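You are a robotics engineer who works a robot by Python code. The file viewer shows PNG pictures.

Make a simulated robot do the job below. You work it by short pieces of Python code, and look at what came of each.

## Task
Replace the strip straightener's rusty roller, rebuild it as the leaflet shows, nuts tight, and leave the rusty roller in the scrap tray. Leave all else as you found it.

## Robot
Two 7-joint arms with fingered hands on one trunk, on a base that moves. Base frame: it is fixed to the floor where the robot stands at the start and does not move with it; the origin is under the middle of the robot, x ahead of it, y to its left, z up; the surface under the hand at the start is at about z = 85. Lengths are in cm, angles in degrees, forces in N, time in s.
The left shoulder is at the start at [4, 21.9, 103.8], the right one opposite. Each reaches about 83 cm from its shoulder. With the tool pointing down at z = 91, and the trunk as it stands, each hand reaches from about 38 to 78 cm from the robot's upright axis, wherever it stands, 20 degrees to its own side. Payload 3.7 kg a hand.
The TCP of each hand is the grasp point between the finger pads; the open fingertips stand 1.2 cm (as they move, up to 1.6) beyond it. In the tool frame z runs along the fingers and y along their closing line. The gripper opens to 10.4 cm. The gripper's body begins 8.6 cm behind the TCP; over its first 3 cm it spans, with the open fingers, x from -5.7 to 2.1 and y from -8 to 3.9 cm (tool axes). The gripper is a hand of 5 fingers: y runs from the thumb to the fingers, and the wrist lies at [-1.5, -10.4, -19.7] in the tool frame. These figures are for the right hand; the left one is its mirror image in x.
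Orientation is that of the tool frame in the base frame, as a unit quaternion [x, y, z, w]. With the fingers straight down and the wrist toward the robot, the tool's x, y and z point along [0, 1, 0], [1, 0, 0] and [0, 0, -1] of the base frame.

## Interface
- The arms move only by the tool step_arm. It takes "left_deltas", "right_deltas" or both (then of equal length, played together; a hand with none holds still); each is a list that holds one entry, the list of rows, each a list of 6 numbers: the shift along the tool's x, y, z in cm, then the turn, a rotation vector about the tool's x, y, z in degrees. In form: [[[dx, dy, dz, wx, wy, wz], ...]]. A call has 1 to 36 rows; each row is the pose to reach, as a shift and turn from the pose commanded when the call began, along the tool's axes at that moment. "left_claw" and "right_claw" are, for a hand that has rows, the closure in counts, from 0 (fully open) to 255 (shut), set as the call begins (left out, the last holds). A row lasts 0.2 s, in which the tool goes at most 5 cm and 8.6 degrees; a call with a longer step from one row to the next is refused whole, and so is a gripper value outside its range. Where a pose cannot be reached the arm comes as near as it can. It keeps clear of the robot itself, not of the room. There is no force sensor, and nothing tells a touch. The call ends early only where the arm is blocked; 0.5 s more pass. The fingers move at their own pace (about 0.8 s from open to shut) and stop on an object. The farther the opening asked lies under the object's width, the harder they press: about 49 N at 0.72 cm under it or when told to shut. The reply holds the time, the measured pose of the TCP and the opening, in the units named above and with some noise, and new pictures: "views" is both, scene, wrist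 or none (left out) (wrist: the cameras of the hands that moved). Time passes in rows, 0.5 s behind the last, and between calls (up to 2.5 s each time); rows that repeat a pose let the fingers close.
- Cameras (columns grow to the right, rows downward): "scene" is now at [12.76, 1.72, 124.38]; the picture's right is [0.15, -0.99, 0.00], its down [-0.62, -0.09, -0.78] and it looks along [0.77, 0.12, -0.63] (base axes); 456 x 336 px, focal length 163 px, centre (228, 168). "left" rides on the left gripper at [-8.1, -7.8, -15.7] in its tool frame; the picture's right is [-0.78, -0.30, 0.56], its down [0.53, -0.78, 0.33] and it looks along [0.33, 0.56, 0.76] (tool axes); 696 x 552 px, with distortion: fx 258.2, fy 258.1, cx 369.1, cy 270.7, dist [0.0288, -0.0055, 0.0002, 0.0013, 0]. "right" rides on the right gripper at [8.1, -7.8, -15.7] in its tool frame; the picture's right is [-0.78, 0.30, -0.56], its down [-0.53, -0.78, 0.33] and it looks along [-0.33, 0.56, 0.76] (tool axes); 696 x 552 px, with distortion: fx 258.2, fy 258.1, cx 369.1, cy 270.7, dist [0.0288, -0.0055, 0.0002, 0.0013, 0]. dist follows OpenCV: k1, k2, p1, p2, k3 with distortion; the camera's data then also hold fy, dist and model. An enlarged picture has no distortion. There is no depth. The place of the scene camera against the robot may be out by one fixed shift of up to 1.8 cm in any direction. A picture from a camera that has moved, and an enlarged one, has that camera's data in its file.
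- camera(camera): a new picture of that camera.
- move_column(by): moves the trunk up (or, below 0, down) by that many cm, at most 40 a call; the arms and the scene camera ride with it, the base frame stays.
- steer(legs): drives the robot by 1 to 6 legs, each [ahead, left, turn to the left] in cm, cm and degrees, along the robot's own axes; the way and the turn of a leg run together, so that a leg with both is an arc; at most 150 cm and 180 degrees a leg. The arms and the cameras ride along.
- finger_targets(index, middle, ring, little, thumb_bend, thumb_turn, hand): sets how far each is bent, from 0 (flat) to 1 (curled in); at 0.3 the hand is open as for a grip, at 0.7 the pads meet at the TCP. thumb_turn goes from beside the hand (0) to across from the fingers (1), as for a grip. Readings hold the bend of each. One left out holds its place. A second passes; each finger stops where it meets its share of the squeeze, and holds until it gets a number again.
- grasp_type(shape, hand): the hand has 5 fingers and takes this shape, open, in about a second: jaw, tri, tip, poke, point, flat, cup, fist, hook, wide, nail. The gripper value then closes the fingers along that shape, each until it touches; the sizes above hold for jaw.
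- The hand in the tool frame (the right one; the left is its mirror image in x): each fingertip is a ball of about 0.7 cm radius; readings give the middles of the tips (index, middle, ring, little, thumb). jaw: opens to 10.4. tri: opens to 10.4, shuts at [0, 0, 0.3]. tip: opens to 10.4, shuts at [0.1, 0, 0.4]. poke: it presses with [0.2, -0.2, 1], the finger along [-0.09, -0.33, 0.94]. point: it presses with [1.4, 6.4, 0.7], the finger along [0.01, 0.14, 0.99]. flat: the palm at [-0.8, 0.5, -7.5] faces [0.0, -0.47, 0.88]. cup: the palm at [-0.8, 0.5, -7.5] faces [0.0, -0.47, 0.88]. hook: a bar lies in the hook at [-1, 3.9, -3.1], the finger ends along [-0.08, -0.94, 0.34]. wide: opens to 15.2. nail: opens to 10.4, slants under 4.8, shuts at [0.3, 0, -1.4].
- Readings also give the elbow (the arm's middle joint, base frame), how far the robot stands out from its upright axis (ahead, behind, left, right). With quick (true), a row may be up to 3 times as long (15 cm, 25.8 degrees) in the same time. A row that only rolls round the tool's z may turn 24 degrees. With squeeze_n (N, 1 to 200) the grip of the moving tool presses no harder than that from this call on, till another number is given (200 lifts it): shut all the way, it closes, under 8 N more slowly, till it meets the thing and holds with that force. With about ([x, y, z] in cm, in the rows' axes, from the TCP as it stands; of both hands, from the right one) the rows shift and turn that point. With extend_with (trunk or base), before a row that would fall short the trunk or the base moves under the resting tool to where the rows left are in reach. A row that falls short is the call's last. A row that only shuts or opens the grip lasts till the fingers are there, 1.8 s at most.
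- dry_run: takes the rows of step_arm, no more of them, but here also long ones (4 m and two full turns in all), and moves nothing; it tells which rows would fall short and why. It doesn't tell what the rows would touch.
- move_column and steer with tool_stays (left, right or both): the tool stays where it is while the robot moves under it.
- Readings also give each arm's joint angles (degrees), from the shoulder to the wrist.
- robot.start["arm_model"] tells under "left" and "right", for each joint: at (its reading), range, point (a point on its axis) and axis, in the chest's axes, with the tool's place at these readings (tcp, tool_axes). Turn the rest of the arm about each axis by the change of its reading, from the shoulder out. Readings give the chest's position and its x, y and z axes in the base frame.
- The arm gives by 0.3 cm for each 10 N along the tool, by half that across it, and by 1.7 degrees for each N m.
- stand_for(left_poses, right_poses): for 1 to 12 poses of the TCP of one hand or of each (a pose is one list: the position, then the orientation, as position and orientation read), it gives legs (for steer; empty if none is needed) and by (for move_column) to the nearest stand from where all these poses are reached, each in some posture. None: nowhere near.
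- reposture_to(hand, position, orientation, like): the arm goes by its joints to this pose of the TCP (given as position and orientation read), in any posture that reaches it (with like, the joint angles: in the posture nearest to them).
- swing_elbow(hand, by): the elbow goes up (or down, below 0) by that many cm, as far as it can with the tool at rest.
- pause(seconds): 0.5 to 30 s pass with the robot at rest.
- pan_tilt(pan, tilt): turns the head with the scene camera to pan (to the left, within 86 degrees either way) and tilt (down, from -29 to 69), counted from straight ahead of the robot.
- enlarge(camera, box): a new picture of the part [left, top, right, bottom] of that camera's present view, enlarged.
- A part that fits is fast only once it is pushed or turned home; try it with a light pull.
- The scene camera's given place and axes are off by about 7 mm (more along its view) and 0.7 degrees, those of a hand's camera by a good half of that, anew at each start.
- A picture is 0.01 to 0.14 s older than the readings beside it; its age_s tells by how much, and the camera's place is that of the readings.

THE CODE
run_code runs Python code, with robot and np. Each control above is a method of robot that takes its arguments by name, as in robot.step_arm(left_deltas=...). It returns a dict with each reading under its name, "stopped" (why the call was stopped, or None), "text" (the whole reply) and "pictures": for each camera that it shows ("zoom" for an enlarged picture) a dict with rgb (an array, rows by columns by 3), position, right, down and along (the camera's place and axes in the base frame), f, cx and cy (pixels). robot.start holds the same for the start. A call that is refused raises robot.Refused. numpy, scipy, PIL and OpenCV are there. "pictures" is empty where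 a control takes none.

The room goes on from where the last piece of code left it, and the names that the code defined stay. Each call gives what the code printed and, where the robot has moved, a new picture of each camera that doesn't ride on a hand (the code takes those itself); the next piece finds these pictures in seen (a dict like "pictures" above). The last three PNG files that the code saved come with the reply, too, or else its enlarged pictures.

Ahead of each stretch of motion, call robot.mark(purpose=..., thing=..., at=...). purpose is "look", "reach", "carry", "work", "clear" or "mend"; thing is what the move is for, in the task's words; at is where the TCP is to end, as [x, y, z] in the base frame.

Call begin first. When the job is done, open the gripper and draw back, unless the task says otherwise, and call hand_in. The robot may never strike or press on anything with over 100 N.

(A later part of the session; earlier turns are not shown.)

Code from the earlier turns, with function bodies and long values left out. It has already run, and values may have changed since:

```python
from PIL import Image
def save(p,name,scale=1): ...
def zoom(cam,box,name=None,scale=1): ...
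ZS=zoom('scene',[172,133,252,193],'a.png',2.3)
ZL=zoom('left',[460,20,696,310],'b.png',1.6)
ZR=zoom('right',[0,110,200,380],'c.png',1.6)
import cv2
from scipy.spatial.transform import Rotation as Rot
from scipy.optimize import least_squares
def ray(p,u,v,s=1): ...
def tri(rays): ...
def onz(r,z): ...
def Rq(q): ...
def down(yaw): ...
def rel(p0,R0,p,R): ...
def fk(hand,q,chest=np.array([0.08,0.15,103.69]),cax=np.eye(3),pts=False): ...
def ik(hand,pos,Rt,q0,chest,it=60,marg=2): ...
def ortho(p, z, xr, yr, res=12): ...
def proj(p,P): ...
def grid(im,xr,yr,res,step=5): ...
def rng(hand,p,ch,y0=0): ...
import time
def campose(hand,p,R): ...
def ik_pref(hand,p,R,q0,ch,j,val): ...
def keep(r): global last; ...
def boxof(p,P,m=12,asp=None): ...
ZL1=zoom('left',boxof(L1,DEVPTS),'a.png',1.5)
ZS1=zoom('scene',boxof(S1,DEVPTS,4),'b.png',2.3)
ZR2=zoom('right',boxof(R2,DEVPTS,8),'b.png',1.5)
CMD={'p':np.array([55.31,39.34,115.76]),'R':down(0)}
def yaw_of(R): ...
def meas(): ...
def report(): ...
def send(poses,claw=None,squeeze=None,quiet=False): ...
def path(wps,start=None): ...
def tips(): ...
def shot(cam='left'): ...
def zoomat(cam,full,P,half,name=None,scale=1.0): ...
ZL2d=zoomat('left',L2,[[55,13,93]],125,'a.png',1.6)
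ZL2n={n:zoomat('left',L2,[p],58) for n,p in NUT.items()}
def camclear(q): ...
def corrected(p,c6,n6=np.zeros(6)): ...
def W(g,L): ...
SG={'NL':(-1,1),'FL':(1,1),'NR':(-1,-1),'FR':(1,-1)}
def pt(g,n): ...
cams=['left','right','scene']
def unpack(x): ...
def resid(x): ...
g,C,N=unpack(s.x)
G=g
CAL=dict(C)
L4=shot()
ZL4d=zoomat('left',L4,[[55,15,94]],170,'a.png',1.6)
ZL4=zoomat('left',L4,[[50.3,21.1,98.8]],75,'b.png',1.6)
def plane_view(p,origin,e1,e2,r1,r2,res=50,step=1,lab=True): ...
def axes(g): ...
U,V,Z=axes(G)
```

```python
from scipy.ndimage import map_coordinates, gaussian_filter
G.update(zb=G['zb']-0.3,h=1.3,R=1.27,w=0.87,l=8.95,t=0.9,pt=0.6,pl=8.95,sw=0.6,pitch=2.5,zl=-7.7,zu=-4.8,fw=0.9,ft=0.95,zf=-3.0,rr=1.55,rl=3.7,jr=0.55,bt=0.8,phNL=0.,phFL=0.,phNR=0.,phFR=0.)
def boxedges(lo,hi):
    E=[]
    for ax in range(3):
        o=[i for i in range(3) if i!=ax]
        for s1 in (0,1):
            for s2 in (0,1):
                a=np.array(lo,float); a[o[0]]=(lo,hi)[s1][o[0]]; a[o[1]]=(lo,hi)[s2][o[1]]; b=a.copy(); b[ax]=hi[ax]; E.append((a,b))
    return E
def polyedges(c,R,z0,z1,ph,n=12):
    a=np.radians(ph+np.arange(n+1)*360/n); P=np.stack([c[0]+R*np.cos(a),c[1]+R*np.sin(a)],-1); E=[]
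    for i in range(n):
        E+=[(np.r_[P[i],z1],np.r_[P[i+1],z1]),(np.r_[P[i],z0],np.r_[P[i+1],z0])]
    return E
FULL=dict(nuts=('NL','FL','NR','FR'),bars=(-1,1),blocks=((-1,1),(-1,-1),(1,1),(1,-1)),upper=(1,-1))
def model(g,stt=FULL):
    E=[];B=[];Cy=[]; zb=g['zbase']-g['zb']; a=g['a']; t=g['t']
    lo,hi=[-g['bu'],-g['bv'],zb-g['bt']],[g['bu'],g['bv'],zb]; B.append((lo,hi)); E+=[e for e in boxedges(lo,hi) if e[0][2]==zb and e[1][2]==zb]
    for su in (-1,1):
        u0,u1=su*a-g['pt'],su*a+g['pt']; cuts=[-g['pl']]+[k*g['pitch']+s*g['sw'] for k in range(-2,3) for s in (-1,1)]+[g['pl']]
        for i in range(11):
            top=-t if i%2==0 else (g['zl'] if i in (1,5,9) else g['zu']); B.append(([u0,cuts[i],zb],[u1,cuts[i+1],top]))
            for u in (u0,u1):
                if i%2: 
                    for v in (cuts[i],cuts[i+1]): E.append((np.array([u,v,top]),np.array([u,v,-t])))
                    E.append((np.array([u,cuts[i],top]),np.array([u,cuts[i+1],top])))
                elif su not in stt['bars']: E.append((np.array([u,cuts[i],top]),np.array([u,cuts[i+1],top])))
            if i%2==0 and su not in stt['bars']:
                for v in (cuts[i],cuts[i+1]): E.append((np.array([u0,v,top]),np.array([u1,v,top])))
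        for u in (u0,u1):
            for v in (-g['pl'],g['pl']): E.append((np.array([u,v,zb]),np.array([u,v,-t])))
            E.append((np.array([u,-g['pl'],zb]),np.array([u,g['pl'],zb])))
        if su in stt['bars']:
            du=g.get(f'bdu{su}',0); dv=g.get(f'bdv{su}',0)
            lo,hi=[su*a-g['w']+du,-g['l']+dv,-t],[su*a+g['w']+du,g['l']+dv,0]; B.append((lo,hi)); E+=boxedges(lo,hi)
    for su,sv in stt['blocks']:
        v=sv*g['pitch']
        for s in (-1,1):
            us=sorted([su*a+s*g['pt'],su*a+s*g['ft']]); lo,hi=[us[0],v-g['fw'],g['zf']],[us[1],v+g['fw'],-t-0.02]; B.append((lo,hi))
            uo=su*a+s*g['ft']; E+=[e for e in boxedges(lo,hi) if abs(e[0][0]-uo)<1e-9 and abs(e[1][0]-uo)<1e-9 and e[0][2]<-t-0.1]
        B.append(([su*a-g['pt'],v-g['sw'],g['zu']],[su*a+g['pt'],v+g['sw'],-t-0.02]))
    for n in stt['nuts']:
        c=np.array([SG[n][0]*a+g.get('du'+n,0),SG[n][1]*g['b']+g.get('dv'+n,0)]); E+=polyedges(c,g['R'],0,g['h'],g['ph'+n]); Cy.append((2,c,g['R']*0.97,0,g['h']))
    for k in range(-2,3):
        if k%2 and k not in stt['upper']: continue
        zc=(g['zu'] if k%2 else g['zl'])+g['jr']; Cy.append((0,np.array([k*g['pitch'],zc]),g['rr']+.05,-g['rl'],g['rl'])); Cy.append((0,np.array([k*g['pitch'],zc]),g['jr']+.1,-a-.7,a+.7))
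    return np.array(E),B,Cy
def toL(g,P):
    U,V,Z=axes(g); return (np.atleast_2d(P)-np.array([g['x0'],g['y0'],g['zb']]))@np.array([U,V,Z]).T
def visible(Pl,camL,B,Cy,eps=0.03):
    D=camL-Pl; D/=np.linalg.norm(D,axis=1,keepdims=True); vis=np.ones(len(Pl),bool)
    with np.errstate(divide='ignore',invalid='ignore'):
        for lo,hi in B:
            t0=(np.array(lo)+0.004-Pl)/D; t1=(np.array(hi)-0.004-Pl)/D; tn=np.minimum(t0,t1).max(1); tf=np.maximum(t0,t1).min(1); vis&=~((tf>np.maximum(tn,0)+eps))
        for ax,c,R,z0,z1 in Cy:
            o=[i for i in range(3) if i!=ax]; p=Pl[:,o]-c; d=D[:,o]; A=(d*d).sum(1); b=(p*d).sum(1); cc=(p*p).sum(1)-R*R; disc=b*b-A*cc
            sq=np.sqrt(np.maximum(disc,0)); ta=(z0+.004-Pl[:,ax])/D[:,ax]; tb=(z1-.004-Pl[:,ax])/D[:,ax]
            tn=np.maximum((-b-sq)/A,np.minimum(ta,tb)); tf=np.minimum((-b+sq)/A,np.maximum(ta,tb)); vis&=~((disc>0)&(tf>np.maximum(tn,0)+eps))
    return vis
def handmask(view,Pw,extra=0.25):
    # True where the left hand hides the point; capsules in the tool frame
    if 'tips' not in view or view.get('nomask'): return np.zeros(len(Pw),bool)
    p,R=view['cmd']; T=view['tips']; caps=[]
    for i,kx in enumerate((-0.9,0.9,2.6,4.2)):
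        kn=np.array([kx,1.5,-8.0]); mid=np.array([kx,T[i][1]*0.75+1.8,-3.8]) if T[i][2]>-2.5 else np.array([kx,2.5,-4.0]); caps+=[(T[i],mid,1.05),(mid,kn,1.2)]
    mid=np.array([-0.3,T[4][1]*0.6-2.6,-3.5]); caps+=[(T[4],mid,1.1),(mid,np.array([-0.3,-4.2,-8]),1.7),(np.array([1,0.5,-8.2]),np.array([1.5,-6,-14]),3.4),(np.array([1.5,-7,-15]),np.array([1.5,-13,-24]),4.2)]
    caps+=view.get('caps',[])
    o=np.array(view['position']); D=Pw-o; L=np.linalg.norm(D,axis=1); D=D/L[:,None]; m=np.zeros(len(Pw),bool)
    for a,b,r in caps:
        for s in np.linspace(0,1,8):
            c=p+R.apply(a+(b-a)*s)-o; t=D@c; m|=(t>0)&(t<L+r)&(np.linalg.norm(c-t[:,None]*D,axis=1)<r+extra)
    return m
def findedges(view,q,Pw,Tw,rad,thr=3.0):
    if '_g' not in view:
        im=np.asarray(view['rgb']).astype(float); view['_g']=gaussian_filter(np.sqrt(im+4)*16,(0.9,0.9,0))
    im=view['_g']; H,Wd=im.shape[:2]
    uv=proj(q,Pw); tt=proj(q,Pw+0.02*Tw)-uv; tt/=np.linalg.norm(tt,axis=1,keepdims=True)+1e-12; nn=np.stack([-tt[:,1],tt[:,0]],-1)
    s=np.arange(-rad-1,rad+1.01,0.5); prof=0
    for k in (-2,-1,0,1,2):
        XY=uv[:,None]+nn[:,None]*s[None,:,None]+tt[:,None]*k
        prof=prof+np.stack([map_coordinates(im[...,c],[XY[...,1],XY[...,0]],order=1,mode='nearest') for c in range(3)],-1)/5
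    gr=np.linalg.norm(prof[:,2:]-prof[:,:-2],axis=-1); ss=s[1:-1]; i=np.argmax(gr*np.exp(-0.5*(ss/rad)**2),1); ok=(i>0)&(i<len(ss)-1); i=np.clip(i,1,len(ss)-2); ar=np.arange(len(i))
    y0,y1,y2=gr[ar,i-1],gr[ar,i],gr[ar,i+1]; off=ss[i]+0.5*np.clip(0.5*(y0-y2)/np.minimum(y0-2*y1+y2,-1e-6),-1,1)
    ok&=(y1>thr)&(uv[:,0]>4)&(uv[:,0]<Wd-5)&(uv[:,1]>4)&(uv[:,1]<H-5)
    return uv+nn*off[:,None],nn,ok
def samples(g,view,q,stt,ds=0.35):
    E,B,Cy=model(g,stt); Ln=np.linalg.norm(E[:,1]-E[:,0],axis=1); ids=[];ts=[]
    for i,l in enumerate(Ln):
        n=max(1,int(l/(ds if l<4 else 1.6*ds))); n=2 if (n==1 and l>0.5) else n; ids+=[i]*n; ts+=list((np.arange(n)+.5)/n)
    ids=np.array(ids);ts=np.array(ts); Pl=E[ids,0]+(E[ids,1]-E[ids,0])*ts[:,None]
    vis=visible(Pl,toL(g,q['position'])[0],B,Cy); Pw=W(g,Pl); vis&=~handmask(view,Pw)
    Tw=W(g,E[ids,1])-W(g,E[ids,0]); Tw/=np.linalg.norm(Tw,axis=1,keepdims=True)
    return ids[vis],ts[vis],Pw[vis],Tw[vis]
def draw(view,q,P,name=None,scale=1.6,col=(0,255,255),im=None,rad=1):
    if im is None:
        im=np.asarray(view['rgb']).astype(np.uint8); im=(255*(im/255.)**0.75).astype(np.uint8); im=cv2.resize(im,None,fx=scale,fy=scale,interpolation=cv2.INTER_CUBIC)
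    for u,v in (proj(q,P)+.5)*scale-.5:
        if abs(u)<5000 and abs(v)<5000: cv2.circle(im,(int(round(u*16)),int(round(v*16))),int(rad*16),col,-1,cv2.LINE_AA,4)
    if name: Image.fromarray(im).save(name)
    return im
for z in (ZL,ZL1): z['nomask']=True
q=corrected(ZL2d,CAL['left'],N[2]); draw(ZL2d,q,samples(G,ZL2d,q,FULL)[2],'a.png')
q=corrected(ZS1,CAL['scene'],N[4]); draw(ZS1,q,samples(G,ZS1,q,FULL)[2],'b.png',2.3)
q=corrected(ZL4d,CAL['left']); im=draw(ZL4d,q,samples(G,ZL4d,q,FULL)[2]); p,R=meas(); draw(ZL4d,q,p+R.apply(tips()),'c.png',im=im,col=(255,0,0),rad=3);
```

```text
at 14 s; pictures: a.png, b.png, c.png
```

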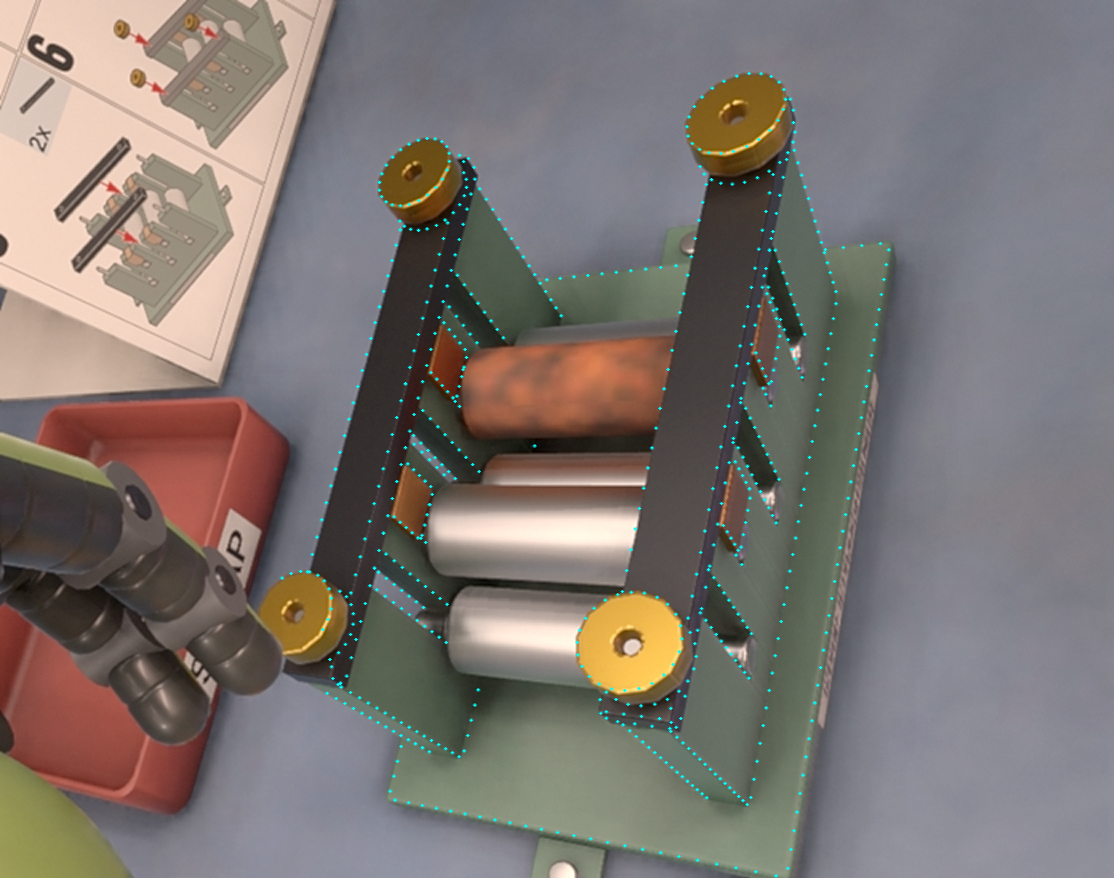

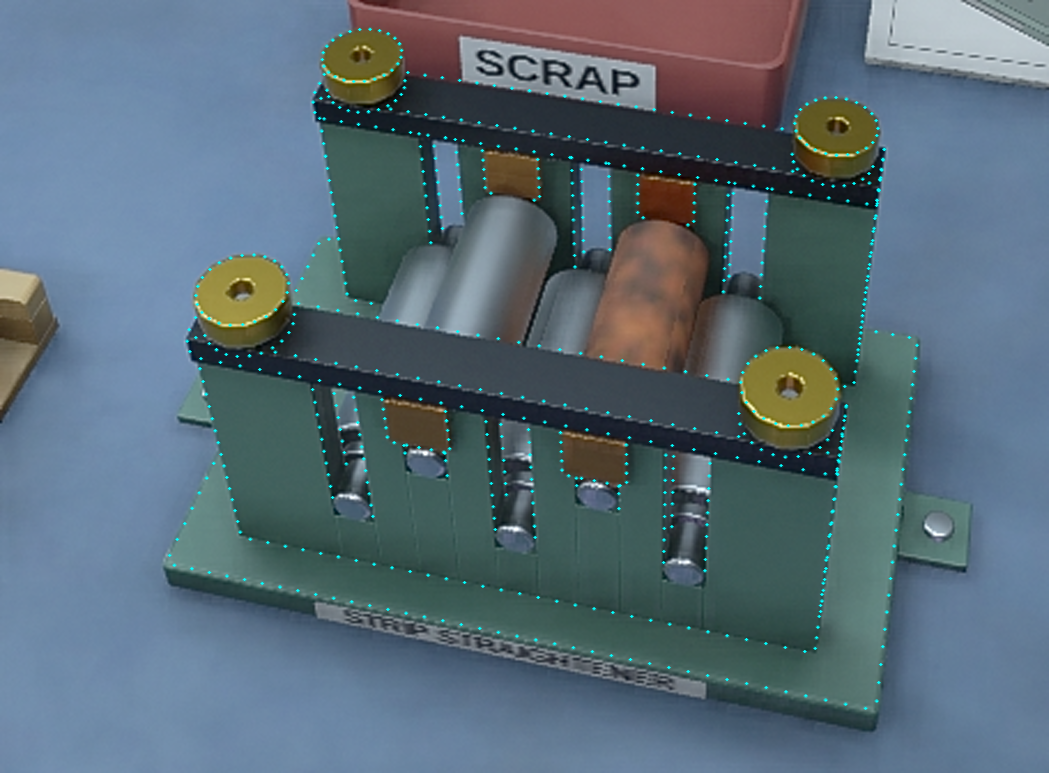

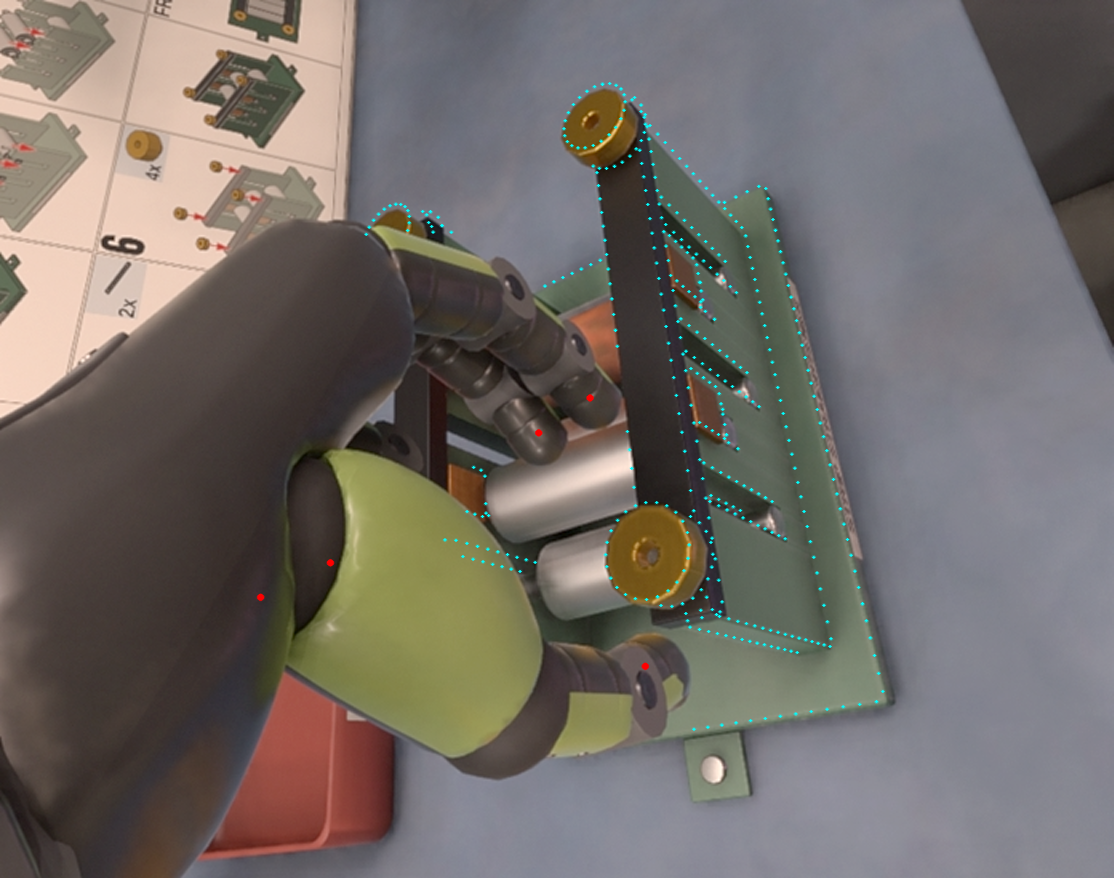

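```python
def ballfit(view,uv,rpx,s,angs):
    # fit the outline of a fingertip ball; returns centre pixel and angular radius
    o,d=ray(view,*uv,s); Dn=20.; r=Dn*(rpx/s)/view['f']*(d@np.array(view['along']))**1.5
    e1=np.array(view['right'])-d*(d@np.array(view['right'])); e1/=np.linalg.norm(e1); e2=np.cross(d,e1); a=np.radians(angs); x=np.array([0,0,r])
    f=lambda x:o+Dn*d+x[0]*e1+x[1]*e2+x[2]*(np.cos(a)[:,None]*e1+np.sin(a)[:,None]*e2)
    for rad in (6,3,2):
        T=-np.sin(a)[:,None]*e1+np.cos(a)[:,None]*e2; tg,nn,ok=findedges(view,view,f(x),T,rad,2)
        x=least_squares(lambda x:(((proj(view,f(x))-tg)*nn).sum(1))[ok],x,loss='cauchy',f_scale=0.5).x
    return proj(view,o+Dn*d+x[0]*e1+x[1]*e2)[0],x[2]/Dn,f(x)
im=None; TIPOBS=[]
for i,uv,rp,an in [(0,(478,121),62,np.arange(-35,140,4)),(1,(358,203),61,np.arange(-25,150,4)),(4,(622,715),72,np.arange(-120,10,4))]:
    c,ar,P=ballfit(ZL4,uv,rp,1.6,an); im=draw(ZL4,ZL4,P,im=im); p,R=ZL4['meas']; D=np.linalg.norm(p+R.apply(ZL4['tips'][i])-ZL4['position']); print(i,c,ar*D,D)
    TIPOBS.append((ZL4,i,c))
Image.fromarray(im).save('a.png')
VIEWS=[('left',ZL,0),('left',ZL1,1),('left',ZL2d,2),('scene',ZS,3),('scene',ZS1,4),('right',ZR,5),('right',ZR2,6),('left',ZL4d,7),('left',ZL4,7),('left',ZL2n['NL'],2),('left',ZL2n['NR'],2),('left',ZL2n['FR'],2),('left',ZL2n['FL'],2)]
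NN=np.vstack([N,np.zeros((1,6))]); G['h']=1.15; G['zb']+=0.15; G['t']=1.0
def bundle(G,CAL,NN,VIEWS,keys,rads,stts=None,tipobs=TIPOBS,tipidx=(0,1)):
    for rad in rads:
        data=[]
        for j,(cam,v,k) in enumerate(VIEWS):
            stt=v.get('stt',FULL); q=corrected(v,CAL[cam],NN[k]); ids,ts,Pw,Tw=samples(G,v,q,stt)
            tg,nn,ok=findedges(v,q,Pw,Tw,rad); data.append((cam,v,k,stt,ids[ok],ts[ok],tg[ok],nn[ok]))
        def un(x):
            g=dict(G); g.update(zip(keys,x[:len(keys)])); o=len(keys); return g,{c:x[o+6*i:o+6*i+6] for i,c in enumerate(cams)},x[o+18:].reshape(-1,6)
        def f(x):
            g,C,N=un(x); r=[]; cache={}
            for cam,v,k,stt,ids,ts,tg,nn in data:
                if id(stt) not in cache: cache[id(stt)]=model(g,stt)[0]
                E=cache[id(stt)]; Pw=W(g,E[ids,0]+(E[ids,1]-E[ids,0])*ts[:,None]); e=((proj(corrected(v,C[cam],N[k]),Pw)-tg)*nn).sum(1)/0.7
                r.append(0.4*np.sign(e)*np.sqrt(np.log1p(e*e)))
            for v,i,c in tipobs:
                if i in tipidx:
                    p,R=v['meas']; r.append((proj(corrected(v,C['left']),p+R.apply(v['tips'][i]))[0]-c)/(0.04*v['f']/19))
            r.append((N/np.array([.09]*3+[.12]*3)).ravel())
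            for c in cams: r.append(C[c]/np.array([.25]*3+[.25]*3 if c!='scene' else [.8]*3+[.45]*3))
            return np.concatenate(r)
        s=least_squares(f,np.r_[[G[k] for k in keys],np.concatenate([CAL[c] for c in cams]),NN.ravel()],max_nfev=12,x_scale='jac'); G,CAL,NN=un(s.x)
        print('rad',rad,'n',len(s.fun),'cost',round(s.cost,1))
    sd=np.sqrt(np.diag(np.linalg.pinv(s.jac.T@s.jac)))
    print({k:(round(float(G[k]),2),round(float(e),2)) for k,e in zip(keys,sd)}); print(CAL,sd[len(keys):len(keys)+6]); print(NN)
    return G,CAL,NN
t0=time.time()
K=['x0','y0','psi','zb','a','b','bu','bv','zbase','h','R','w','l','t','pt','pl','sw','pitch','zl','zu','fw','ft','zf','phNL','phFL','phNR','phFR']
G,CAL,NN=bundle(G,CAL,NN,VIEWS,K[:-4],(6,3)); 
G,CAL,NN=bundle(G,CAL,NN,VIEWS,K,(2.5,2)); print(time.time()-t0)
q=corrected(ZL4,CAL['left'],NN[7]); draw(ZL4,q,samples(G,ZL4,q,FULL)[2],'b.png');
```

```text
0 [298.181  74.55 ] 0.6876853589113772 20.902446585891735
1 [223.562 127.028] 0.6803543011170148 21.66645725202626
4 [377.56  459.332] 0.8085665241063394 18.597134976393292
rad 6 n 5186 cost 418.9
rad 3 n 5250 cost 261.4
{'x0': (54.78, 0.09), 'y0': (13.28, 0.07), 'psi': (-3.99, 0.14), 'zb': (96.01, 0.14), 'a': (4.9, 0.02), 'b': (7.5, 0.03), 'bu': (6.99, 0.03), 'bv': (10.94, 0.04), 'zbase': (86.16, 0.17), 'h': (1.39, 0.01), 'R': (1.29, 0.01), 'w': (0.88, 0.0), 'l': (8.98, 0.03), 't': (0.95, 0.01), 'pt': (0.58, 0.0), 'pl': (9.0, 0.03), 'sw': (0.63, 0.0), 'pitch': (2.5, 0.01), 'zl': (-9.58, 0.51), 'zu': (-3.99, 0.11), 'fw': (0.89, 0.01), 'ft': (0.9, 0.01), 'zf': (-2.94, 0.04)}
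{'left': array([ 0.193, -0.092, -0.426, -0.147, -0.039, -0.05 ]), 'right': array([ 0.254, -0.191,  0.174,  0.007,  0.085,  0.448]), 'scene': array([-0.228,  0.375,  0.488,  0.308, -0.191,  0.169])} [0.04  0.046 0.107 0.096 0.078 0.115]
[[-0.131 -0.061  0.064 -0.043  0.046  0.095]
 [ 0.088 -0.013 -0.069 -0.025  0.048  0.06 ]
 [ 0.006  0.027 -0.073  0.032 -0.039  0.086]
 [-0.06  -0.028  0.024  0.028 -0.023 -0.014]
 [ 0.062  0.031 -0.031 -0.007  0.004  0.017]
 [-0.002 -0.029 -0.031  0.015 -0.018 -0.047]
 [ 0.029  0.032  0.042  0.039 -0.007 -0.037]
 [ 0.009  0.042  0.076 -0.027 -0.029 -0.185]]
rad 2.5 n 5327 cost 237.3
rad 2 n 5281 cost 210.4
{'x0': (54.79, 0.09), 'y0': (13.28, 0.07), 'psi': (-4.0, 0.14), 'zb': (95.99, 0.14), 'a': (4.9, 0.02), 'b': (7.5, 0.03), 'bu': (7.0, 0.03), 'bv': (10.95, 0.04), 'zbase': (86.13, 0.17), 'h': (1.39, 0.01), 'R': (1.3, 0.01), 'w': (0.88, 0.0), 'l': (8.98, 0.03), 't': (0.95, 0.01), 'pt': (0.59, 0.0), 'pl': (9.0, 0.03), 'sw': (0.64, 0.0), 'pitch': (2.5, 0.01), 'zl': (-9.81, 0.15), 'zu': (-3.85, 0.09), 'fw': (0.89, 0.01), 'ft': (0.9, 0.01), 'zf': (-2.9, 0.04), 'phNL': (-0.56, 1.51), 'phFL': (0.58, 2.72), 'phNR': (-0.79, 2.29), 'phFR': (-1.26, 2.26)}
{'left': array([ 0.194, -0.092, -0.429, -0.149, -0.042, -0.045]), 'right': array([ 0.266, -0.186,  0.177, -0.012,  0.086,  0.451]), 'scene': array([-0.232,  0.394,  0.473,  0.319, -0.179,  0.167])} [0.04  0.046 0.107 0.095 0.078 0.115]
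[[-0.132 -0.059  0.069 -0.041  0.05   0.1  ]
 [ 0.086 -0.014 -0.078 -0.023  0.031  0.061]
 [ 0.003  0.027 -0.073  0.037 -0.044  0.087]
 [-0.059 -0.027  0.019  0.024 -0.023 -0.012]
 [ 0.06   0.03  -0.027 -0.003  0.003  0.014]
 [-0.002 -0.026 -0.034  0.01  -0.027 -0.049]
 [ 0.032  0.028  0.045  0.036  0.005 -0.038]
 [ 0.012  0.041  0.079 -0.014 -0.019 -0.19 ]]
32.68839740753174
at 14 s; pictures: a.png, b.png
```

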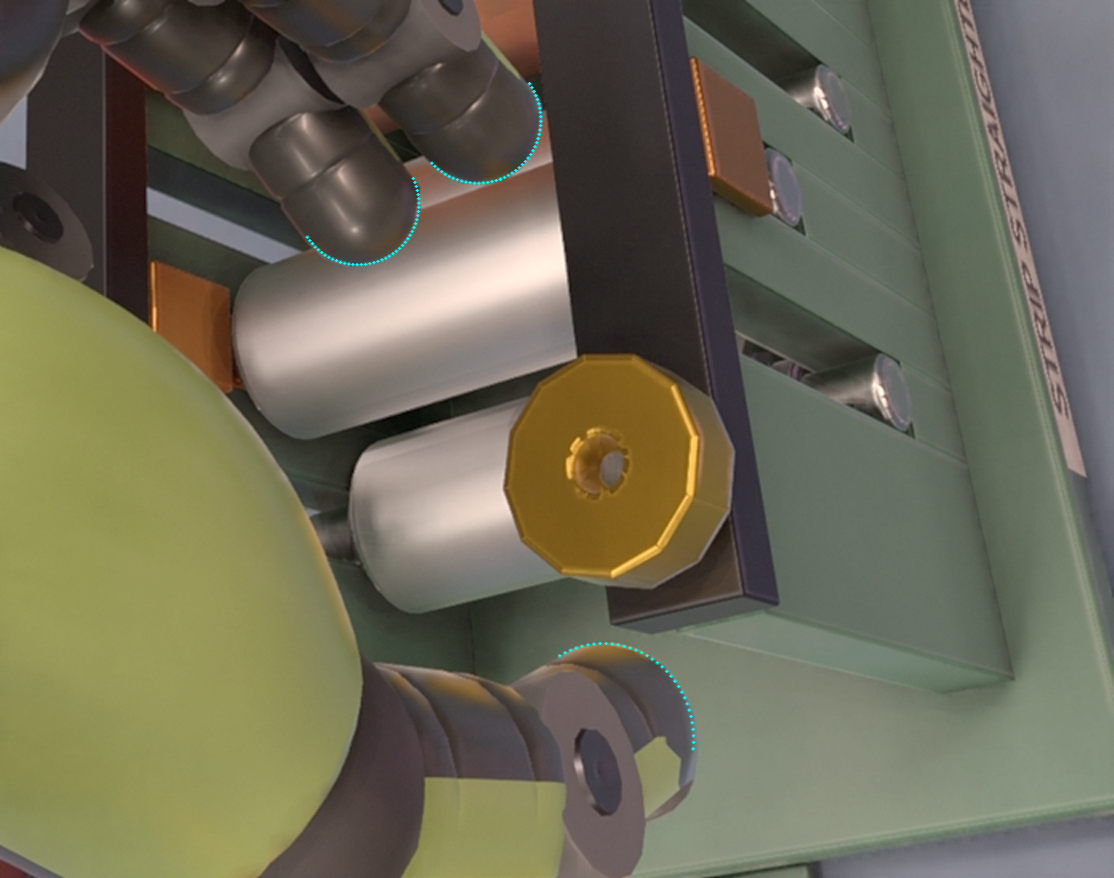

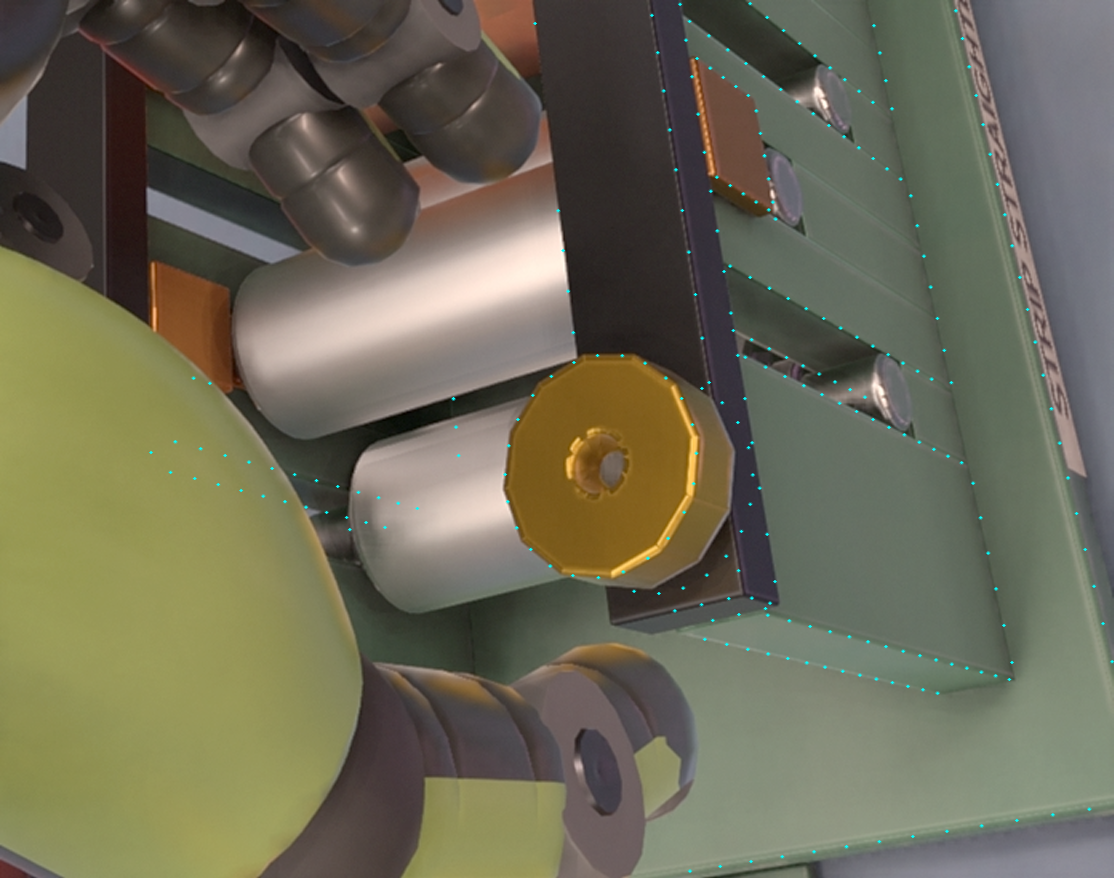

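```python
G.update(zl=-7.6,zu=-4.7,h0=0.4,phNL=0.,phFL=0.,phNR=0.,phFR=0.)
import inspect
_old_poly=polyedges
def polyedges(c,R,z0,z1,ph,n=12): return _old_poly(c,R,z1-1.0,z1,ph,n)
def stud(n,z=0): return W(G,[SG[n][0]*G['a'],SG[n][1]*G['b'],z])[0]
def localize(views,stt,rads=(6,3,2),verbose=True,n0=None):
    """pose of the left camera against the straightener; returns n6 and the true TCP pose"""
    n6=np.zeros(6) if n0 is None else n0.copy()
    E=model(G,stt)[0]
    for rad in rads:
        data=[]
        for v in views:
            q=corrected(v,CAL['left'],n6); ids,ts,Pw,Tw=samples(G,v,q,stt); tg,nn,ok=findedges(v,q,Pw,Tw,rad*max(1,v['f']/700)**0.7 if rad>3 else rad); data.append((v,Pw[ok],tg[ok],nn[ok]))
        def f(x):
            r=[]
            for v,Pw,tg,nn in data:
                e=((proj(corrected(v,CAL['left'],x),Pw)-tg)*nn).sum(1)/(0.7 if rad<=3 else 1.5); r.append(0.5*np.sign(e)*np.sqrt(np.log1p(e*e)))
            return np.concatenate(r+[x/np.array([.12]*3+[.15]*3)])
        s=least_squares(f,n6); n6=s.x
    v=views[0]; p,R=v['meas']; c=corrected(v,CAL['left'])['position']; Rn=Rot.from_rotvec(n6[3:],degrees=True)
    pt_,Rt=c+n6[:3]+Rn.apply(p-c),Rn*R
    for v in views: v['n6']=n6; v['true']=(pt_,Rt); v['q']=corrected(v,CAL['left'],n6)
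    if verbose: print('true TCP',pt_.round(2),'true-cmd',(pt_-v['cmd'][0]).round(2),(Rt*v['cmd'][1].inv()).as_rotvec(degrees=True).round(2),'n',len(s.fun),'rms',round(float(np.sqrt((s.fun**2).mean())),2))
    return pt_,Rt
def hm_update():
    pass
localize([ZL4d,ZL4],FULL)
print({n:stud(n) for n in SG})
tgt=stud('NL',1.42)+np.array([0.1,0,0])
send(path([(tgt,down(-80),1.0)]))
L5=shot(); A=zoomat('left',L5,[[55,15,94]],170); B=zoomat('left',L5,[CMD['p']],70)
pt_,Rt=localize([A,B],FULL); print('nut in tool',Rt.inv().apply(stud('NL',0.9)-pt_))
draw(B,B['q'],samples(G,B,B['q'],FULL)[2],'a.png');
S5=shot('scene'); zoomat('scene',S5,[CMD['p']],38,'b.png',2.0);
```

```text
true TCP [ 50.18  21.12 100.19] true-cmd [-0.15 -0.02 -0.01] [-0.28  0.29 -0.25] n 637 rms 0.37
{'NL': array([50.428, 21.099, 95.992]), 'FL': array([60.202, 20.416, 95.992]), 'NR': array([49.382,  6.137, 95.992]), 'FR': array([59.156,  5.454, 95.992])}
NOTE ["left joints allow a turn about the tool's z of: [150.0, -180.0]"]
t=14.9 cmd [50.53 21.1  97.41] yaw -80.0 | meas-cmd [-0.13 -0.06 -0.13] [-0.14  0.33 -0.13] | open 5.12 | q [74, 57, -62, 109, 105, -74, -30] chest z 113.51
true TCP [50.57 21.18 97.3 ] true-cmd [ 0.04  0.08 -0.12] [-0.19  0.29 -0.09] n 591 rms 0.37
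nut in tool [-0.154  0.054  0.405]
at 15 s; pictures: scene, a.png, b.png
```

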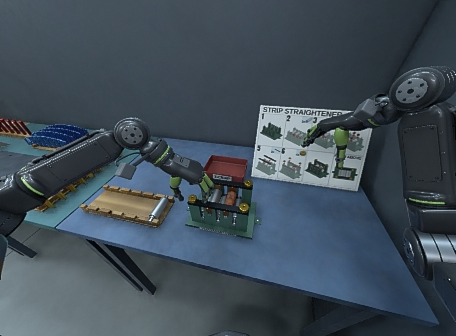

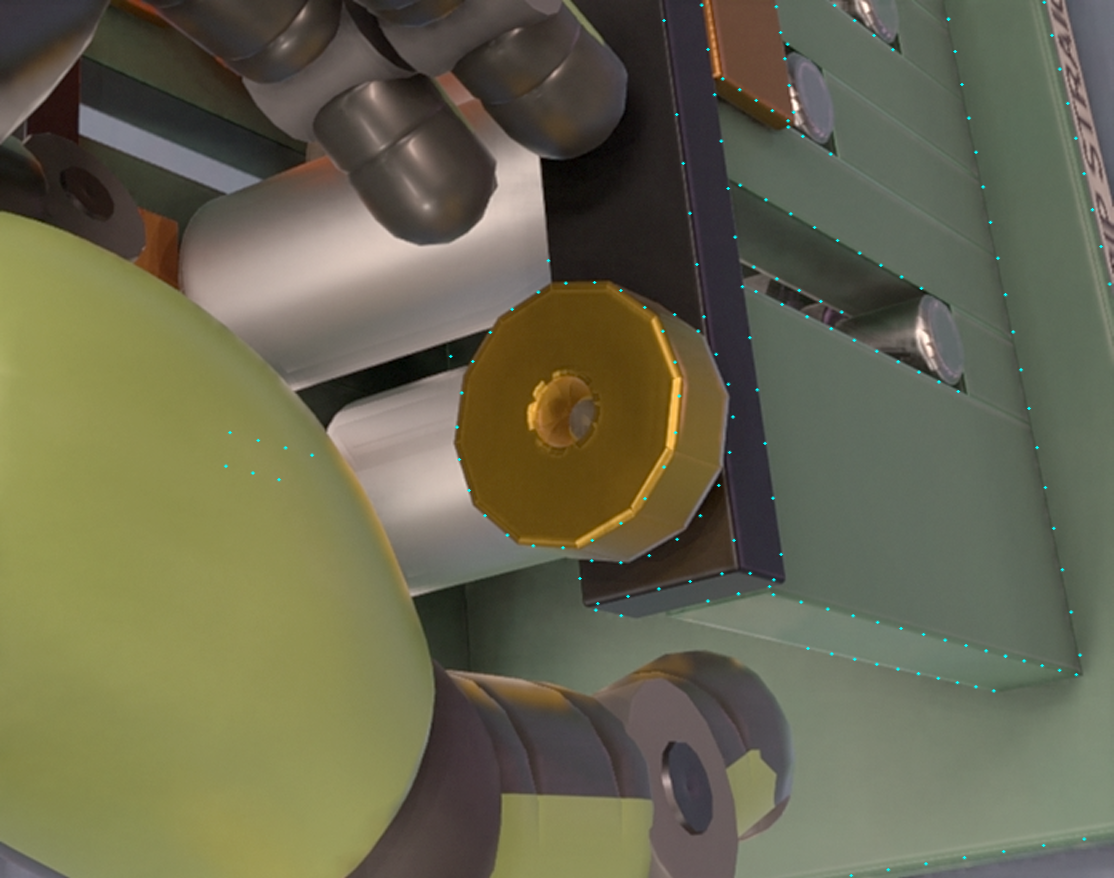

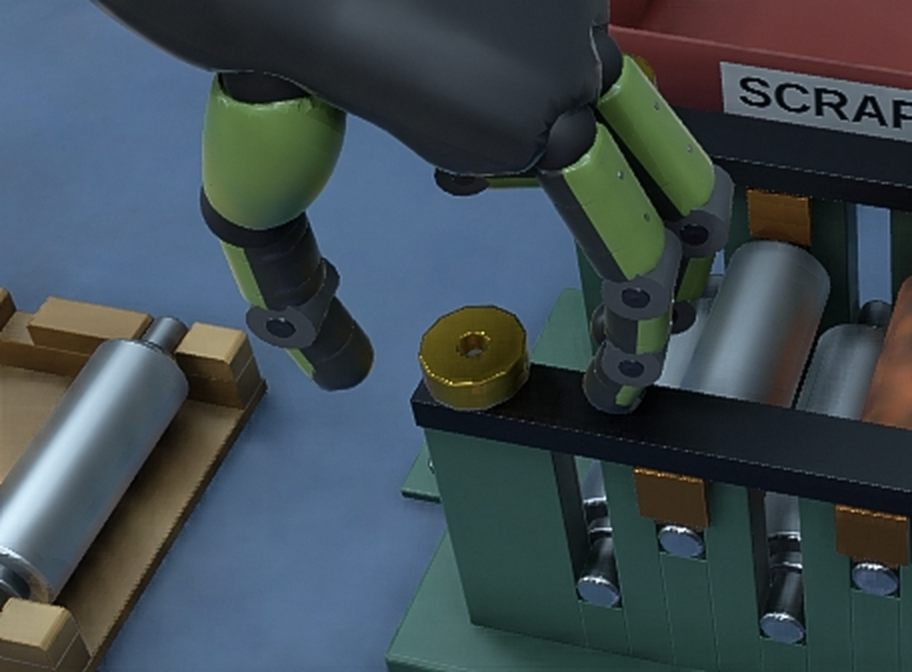

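```python
def nutfit(views,c0,ph0=None,tilt=False,verbose=True,rads=(10,5,2.5),R0=None,key='q'):
    """c0: centre of the nut's top face (base frame). Fits centre, phase (and tilt)."""
    U,V,Z=axes(G); Rd=Rot.from_euler('z',G['psi'],degrees=True) if R0 is None else R0
    def geo(x):
        E=np.array(polyedges([0,0],G['R']-0.005,-1,0,x[3])); ts=np.array([.2,.5,.8])
        Pl=(E[:,0,None]+(E[:,1]-E[:,0])[:,None]*ts[None,:,None]).reshape(-1,3); T=np.repeat(E[:,1]-E[:,0],3,0); T/=np.linalg.norm(T,axis=1,keepdims=True)
        Rr=Rot.from_rotvec([x[4],x[5],0],degrees=True)*Rd
        return Pl,x[:3]+Rr.apply(Pl),Rr.apply(T),Rr
    best=None
    for ph in ([ph0] if ph0 is not None else (0,7.5,15,22.5)):
        x=np.r_[c0,ph,0,0]
        for rad in rads:
            data=[]
            for v in views:
                q=v[key]; Pl,Pw,Tw,Rr=geo(x); cl=Rr.inv().apply(q['position']-x[:3]); rn=Pl[:,:2]/np.linalg.norm(Pl[:,:2],axis=1,keepdims=True)
                face=((cl[:2]-Pl[:,:2])*rn).sum(1)/np.linalg.norm(cl)
                top=Pl[:,2]>-0.5; m=(top&(face<0.0))|(~top&(face>0.08))
                vv=dict(v); vv['cmd']=v.get('true',v['cmd']); vv['position']=q['position']; m&=~handmask(vv,Pw,-0.2)
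                tg,nn,ok=findedges(v,q,Pw,Tw,rad*v['f']/1300 if rad>3 else rad); m&=ok; data.append((q,m,tg,nn))
            def f(x):
                Pw=geo(x)[1]; r=[]
                for q,m,tg,nn in data:
                    e=((proj(q,Pw)-tg)*nn).sum(1)[m]/(0.6 if rad<3 else 2); r.append(np.sign(e)*np.sqrt(np.log1p(e*e)))
                return np.concatenate(r+[x[4:]/(5 if tilt else 0.01),(x[:3]-c0)/0.6])
            s=least_squares(f,x); x=s.x
        sc=(s.fun**2).mean()
        if best is None or sc<best[0]: best=(sc,x,len(s.fun),s)
    x=best[1]
    if verbose: print('nut top',x[:3].round(2),'phase',round(x[3]%30,1),'tilt',x[4:].round(1),'score',round(best[0],2),'n',best[2])
    return x,geo(x)[1]
def nutlook(n,stt,ztop,name='a.png',tilt=False,scene=None):
    Lf=shot(); A=zoomat('left',Lf,[W(G,[0,0,-2])[0]*0.6+0.4*stud(n)],170); B=zoomat('left',Lf,[CMD['p']],60)
    pt_,Rt=localize([A,B],stt); x,Pw=nutfit([B],stud(n,ztop),tilt=tilt)
    # depth from the stud axis
    o=B['q']['position']; d=x[:3]-o; s0=stud(n); k=(s0[:2]-o[:2])@d[:2]/(d[:2]@d[:2]); c=o+k*d
    print('  on axis: height over bar',round(c[2]-G['zb'],2),'side miss',(c[:2]-s0[:2]).round(2),'| nut top in tool',Rt.inv().apply(c-pt_).round(2))
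    if name: draw(B,B['q'],Pw,name,1.2)
    if scene: zoomat('scene',shot('scene'),[CMD['p']],38,scene,1.8)
    return B,x,c
ST=dict(FULL); ST['nuts']=('FL','NR','FR')
tgt=CMD['p']+np.array([-0.13,-0.06,0.12])
robot.mark(purpose='work',thing='near left nut',at=[float(v) for v in tgt])
send([(tgt,down(-80))]*4,claw=255,squeeze=25); print(tips())
B,x,c=nutlook('NL',ST,1.39,scene='b.png')
```

```text
NOTE ["left joints allow a turn about the tool's z of: [150.0, -180.0]"]
t=16.2 cmd [50.4  21.04 97.53] yaw -80.0 | meas-cmd [-0.07 -0.12 -0.15] [-0.25  0.21 -0.13] | open 2.14 | q [74, 57, -62, 110, 105, -74, -30] chest z 113.51
[[-0.84  1.44  0.35]
 [ 0.8   1.6   0.38]
 [ 2.49 -0.71 -5.53]
 [ 3.69 -0.92 -6.16]
 [ 0.01 -2.12  0.3 ]]
true TCP [50.42 20.96 97.33] true-cmd [ 0.02 -0.08 -0.2 ] [-0.23  0.23 -0.06] n 467 rms 0.33
nut top [50.56 21.01 97.23] phase 0.1 tilt [0. 0.] score 0.41 n 25
  on axis: height over bar 1.45 side miss [-0. -0.] | nut top in tool [ 0.03 -0.13 -0.11]
at 16 s; pictures: scene, a.png, b.png
```

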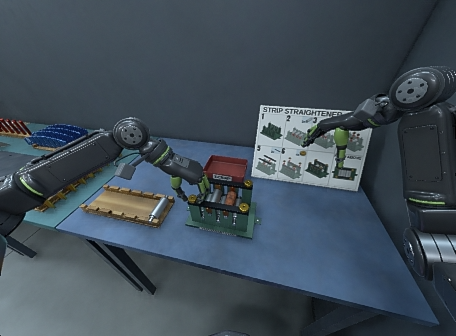

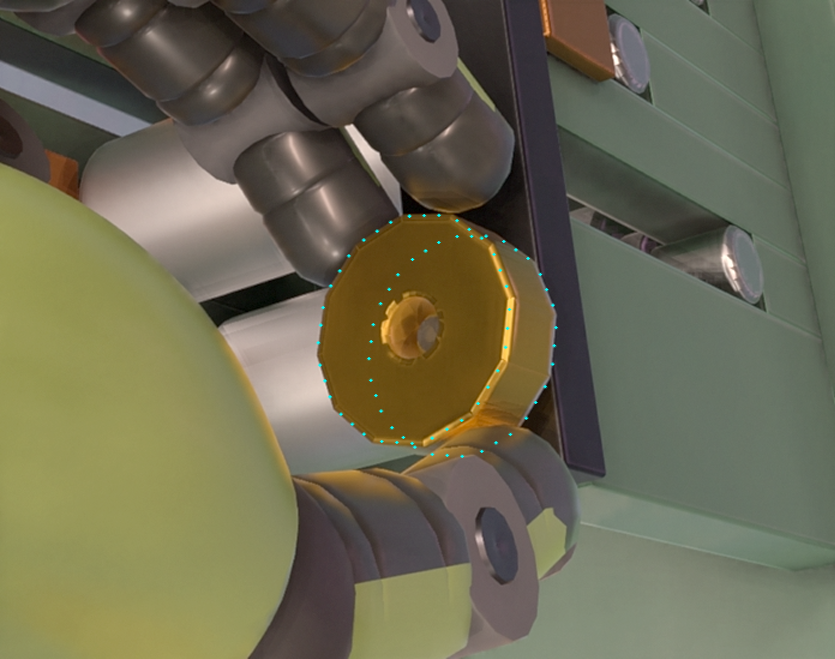

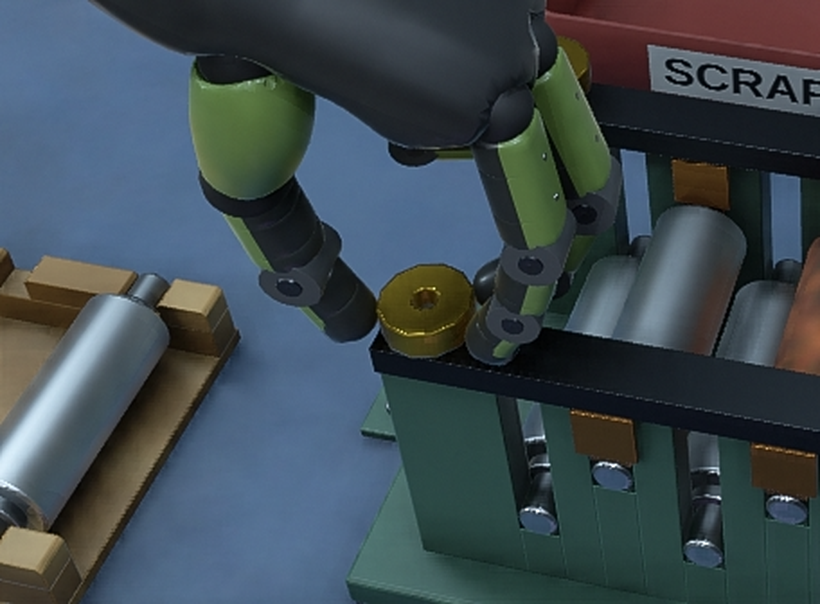

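```python
def handmask(view,Pw,extra=0.25):
    if 'tips' not in view or view.get('nomask'): return np.zeros(len(Pw),bool)
    p,R=view['cmd']; T=view['tips']; caps=[]
    for i,kx in enumerate((-0.9,0.9,2.6,4.2)):
        kn=np.array([kx,1.5,-8.0])
        if T[i][2]>-2.5:
            m1=T[i]+np.array([0,0.55,-1.6]); mid=np.array([kx,T[i][1]*0.75+1.8,-3.8]); caps+=[(T[i],T[i]+[0,0.3,-0.9],0.7),(m1,mid,0.95),(mid,kn,1.1)]
        else: caps+=[(T[i],np.array([kx,2.5,-4.0]),1.0),(np.array([kx,2.5,-4.0]),kn,1.1)]
    mid=np.array([-0.3,T[4][1]*0.6-2.9,-3.8]); m1=T[4]+np.array([0,-0.9,-1.6])
    caps+=[(T[4],m1,0.8),(m1,mid,1.05),(mid+[0,0,-1.3],np.array([-0.6,-4.0,-8]),2.0),(np.array([1,0.5,-8.2]),np.array([1.5,-6,-14]),3.4),(np.array([1.5,-7,-15]),np.array([1.5,-13,-24]),4.2)]
    caps+=view.get('caps',[])
    o=np.array(view['position']); D=Pw-o; L=np.linalg.norm(D,axis=1); D=D/L[:,None]; m=np.zeros(len(Pw),bool)
    for a,b,r in caps:
        for s in np.linspace(0,1,8):
            c=p+R.apply(a+(b-a)*s)-o; t=D@c; m|=(t>0)&(t<L+(r if extra>0 else 0))&(np.linalg.norm(c-t[:,None]*D,axis=1)<r+max(extra,0.03))
    return m
def roll(p1,y1,step=15):
    y0=CMD.get('yaw',yaw_of(CMD['R'])); y0=yaw_of(CMD['R']); p0=CMD['p']; p1=np.array(p1,float); tot=y1-y0
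    n=max(2,int(np.ceil(abs(tot)/step))+1); w=np.ones(n); w[0]=w[-1]=0.5; s=np.cumsum(w)/w.sum()
    return [(p0+(p1-p0)*k,down(y0+tot*k)) for k in s]
try:
    send(roll(np.r_[stud('NL')[:2],CMD['p'][2]+0.06],20))
except robot.Refused as e:
    print('refused',e); send(roll(CMD['p'],20))
print(tips())
B1,x,c=nutlook('NL',ST,1.45,scene='b.png')
```

```text
NOTE ["left joints allow a turn about the tool's z of: [250.0, -80.0]"]
t=18.3 cmd [50.43 21.1  97.59] yaw 20.0 | meas-cmd [ 0.09  0.1  -0.12] [ 0.12 -0.23  0.2 ] | open 1.38 | q [84, 46, -75, 131, 56, -108, 96] chest z 113.82
[[-0.9   1.44  0.39]
 [ 0.95  1.42  0.4 ]
 [ 2.54 -0.49 -6.52]
 [ 3.71 -0.44 -7.11]
 [-0.13 -1.74  0.28]]
true TCP [50.47 21.03 97.48] true-cmd [ 0.04 -0.07 -0.11] [ 0.18 -0.1   0.05] n 555 rms 0.38
nut top [50.67 21.55 96.71] phase 10.9 tilt [-0. -0.] score 0.52 n 19
  on axis: height over bar 1.41 side miss [ 0.04 -0.02] | nut top in tool [0.05 0.02 0.08]
at 18 s; pictures: scene, a.png, b.png
```

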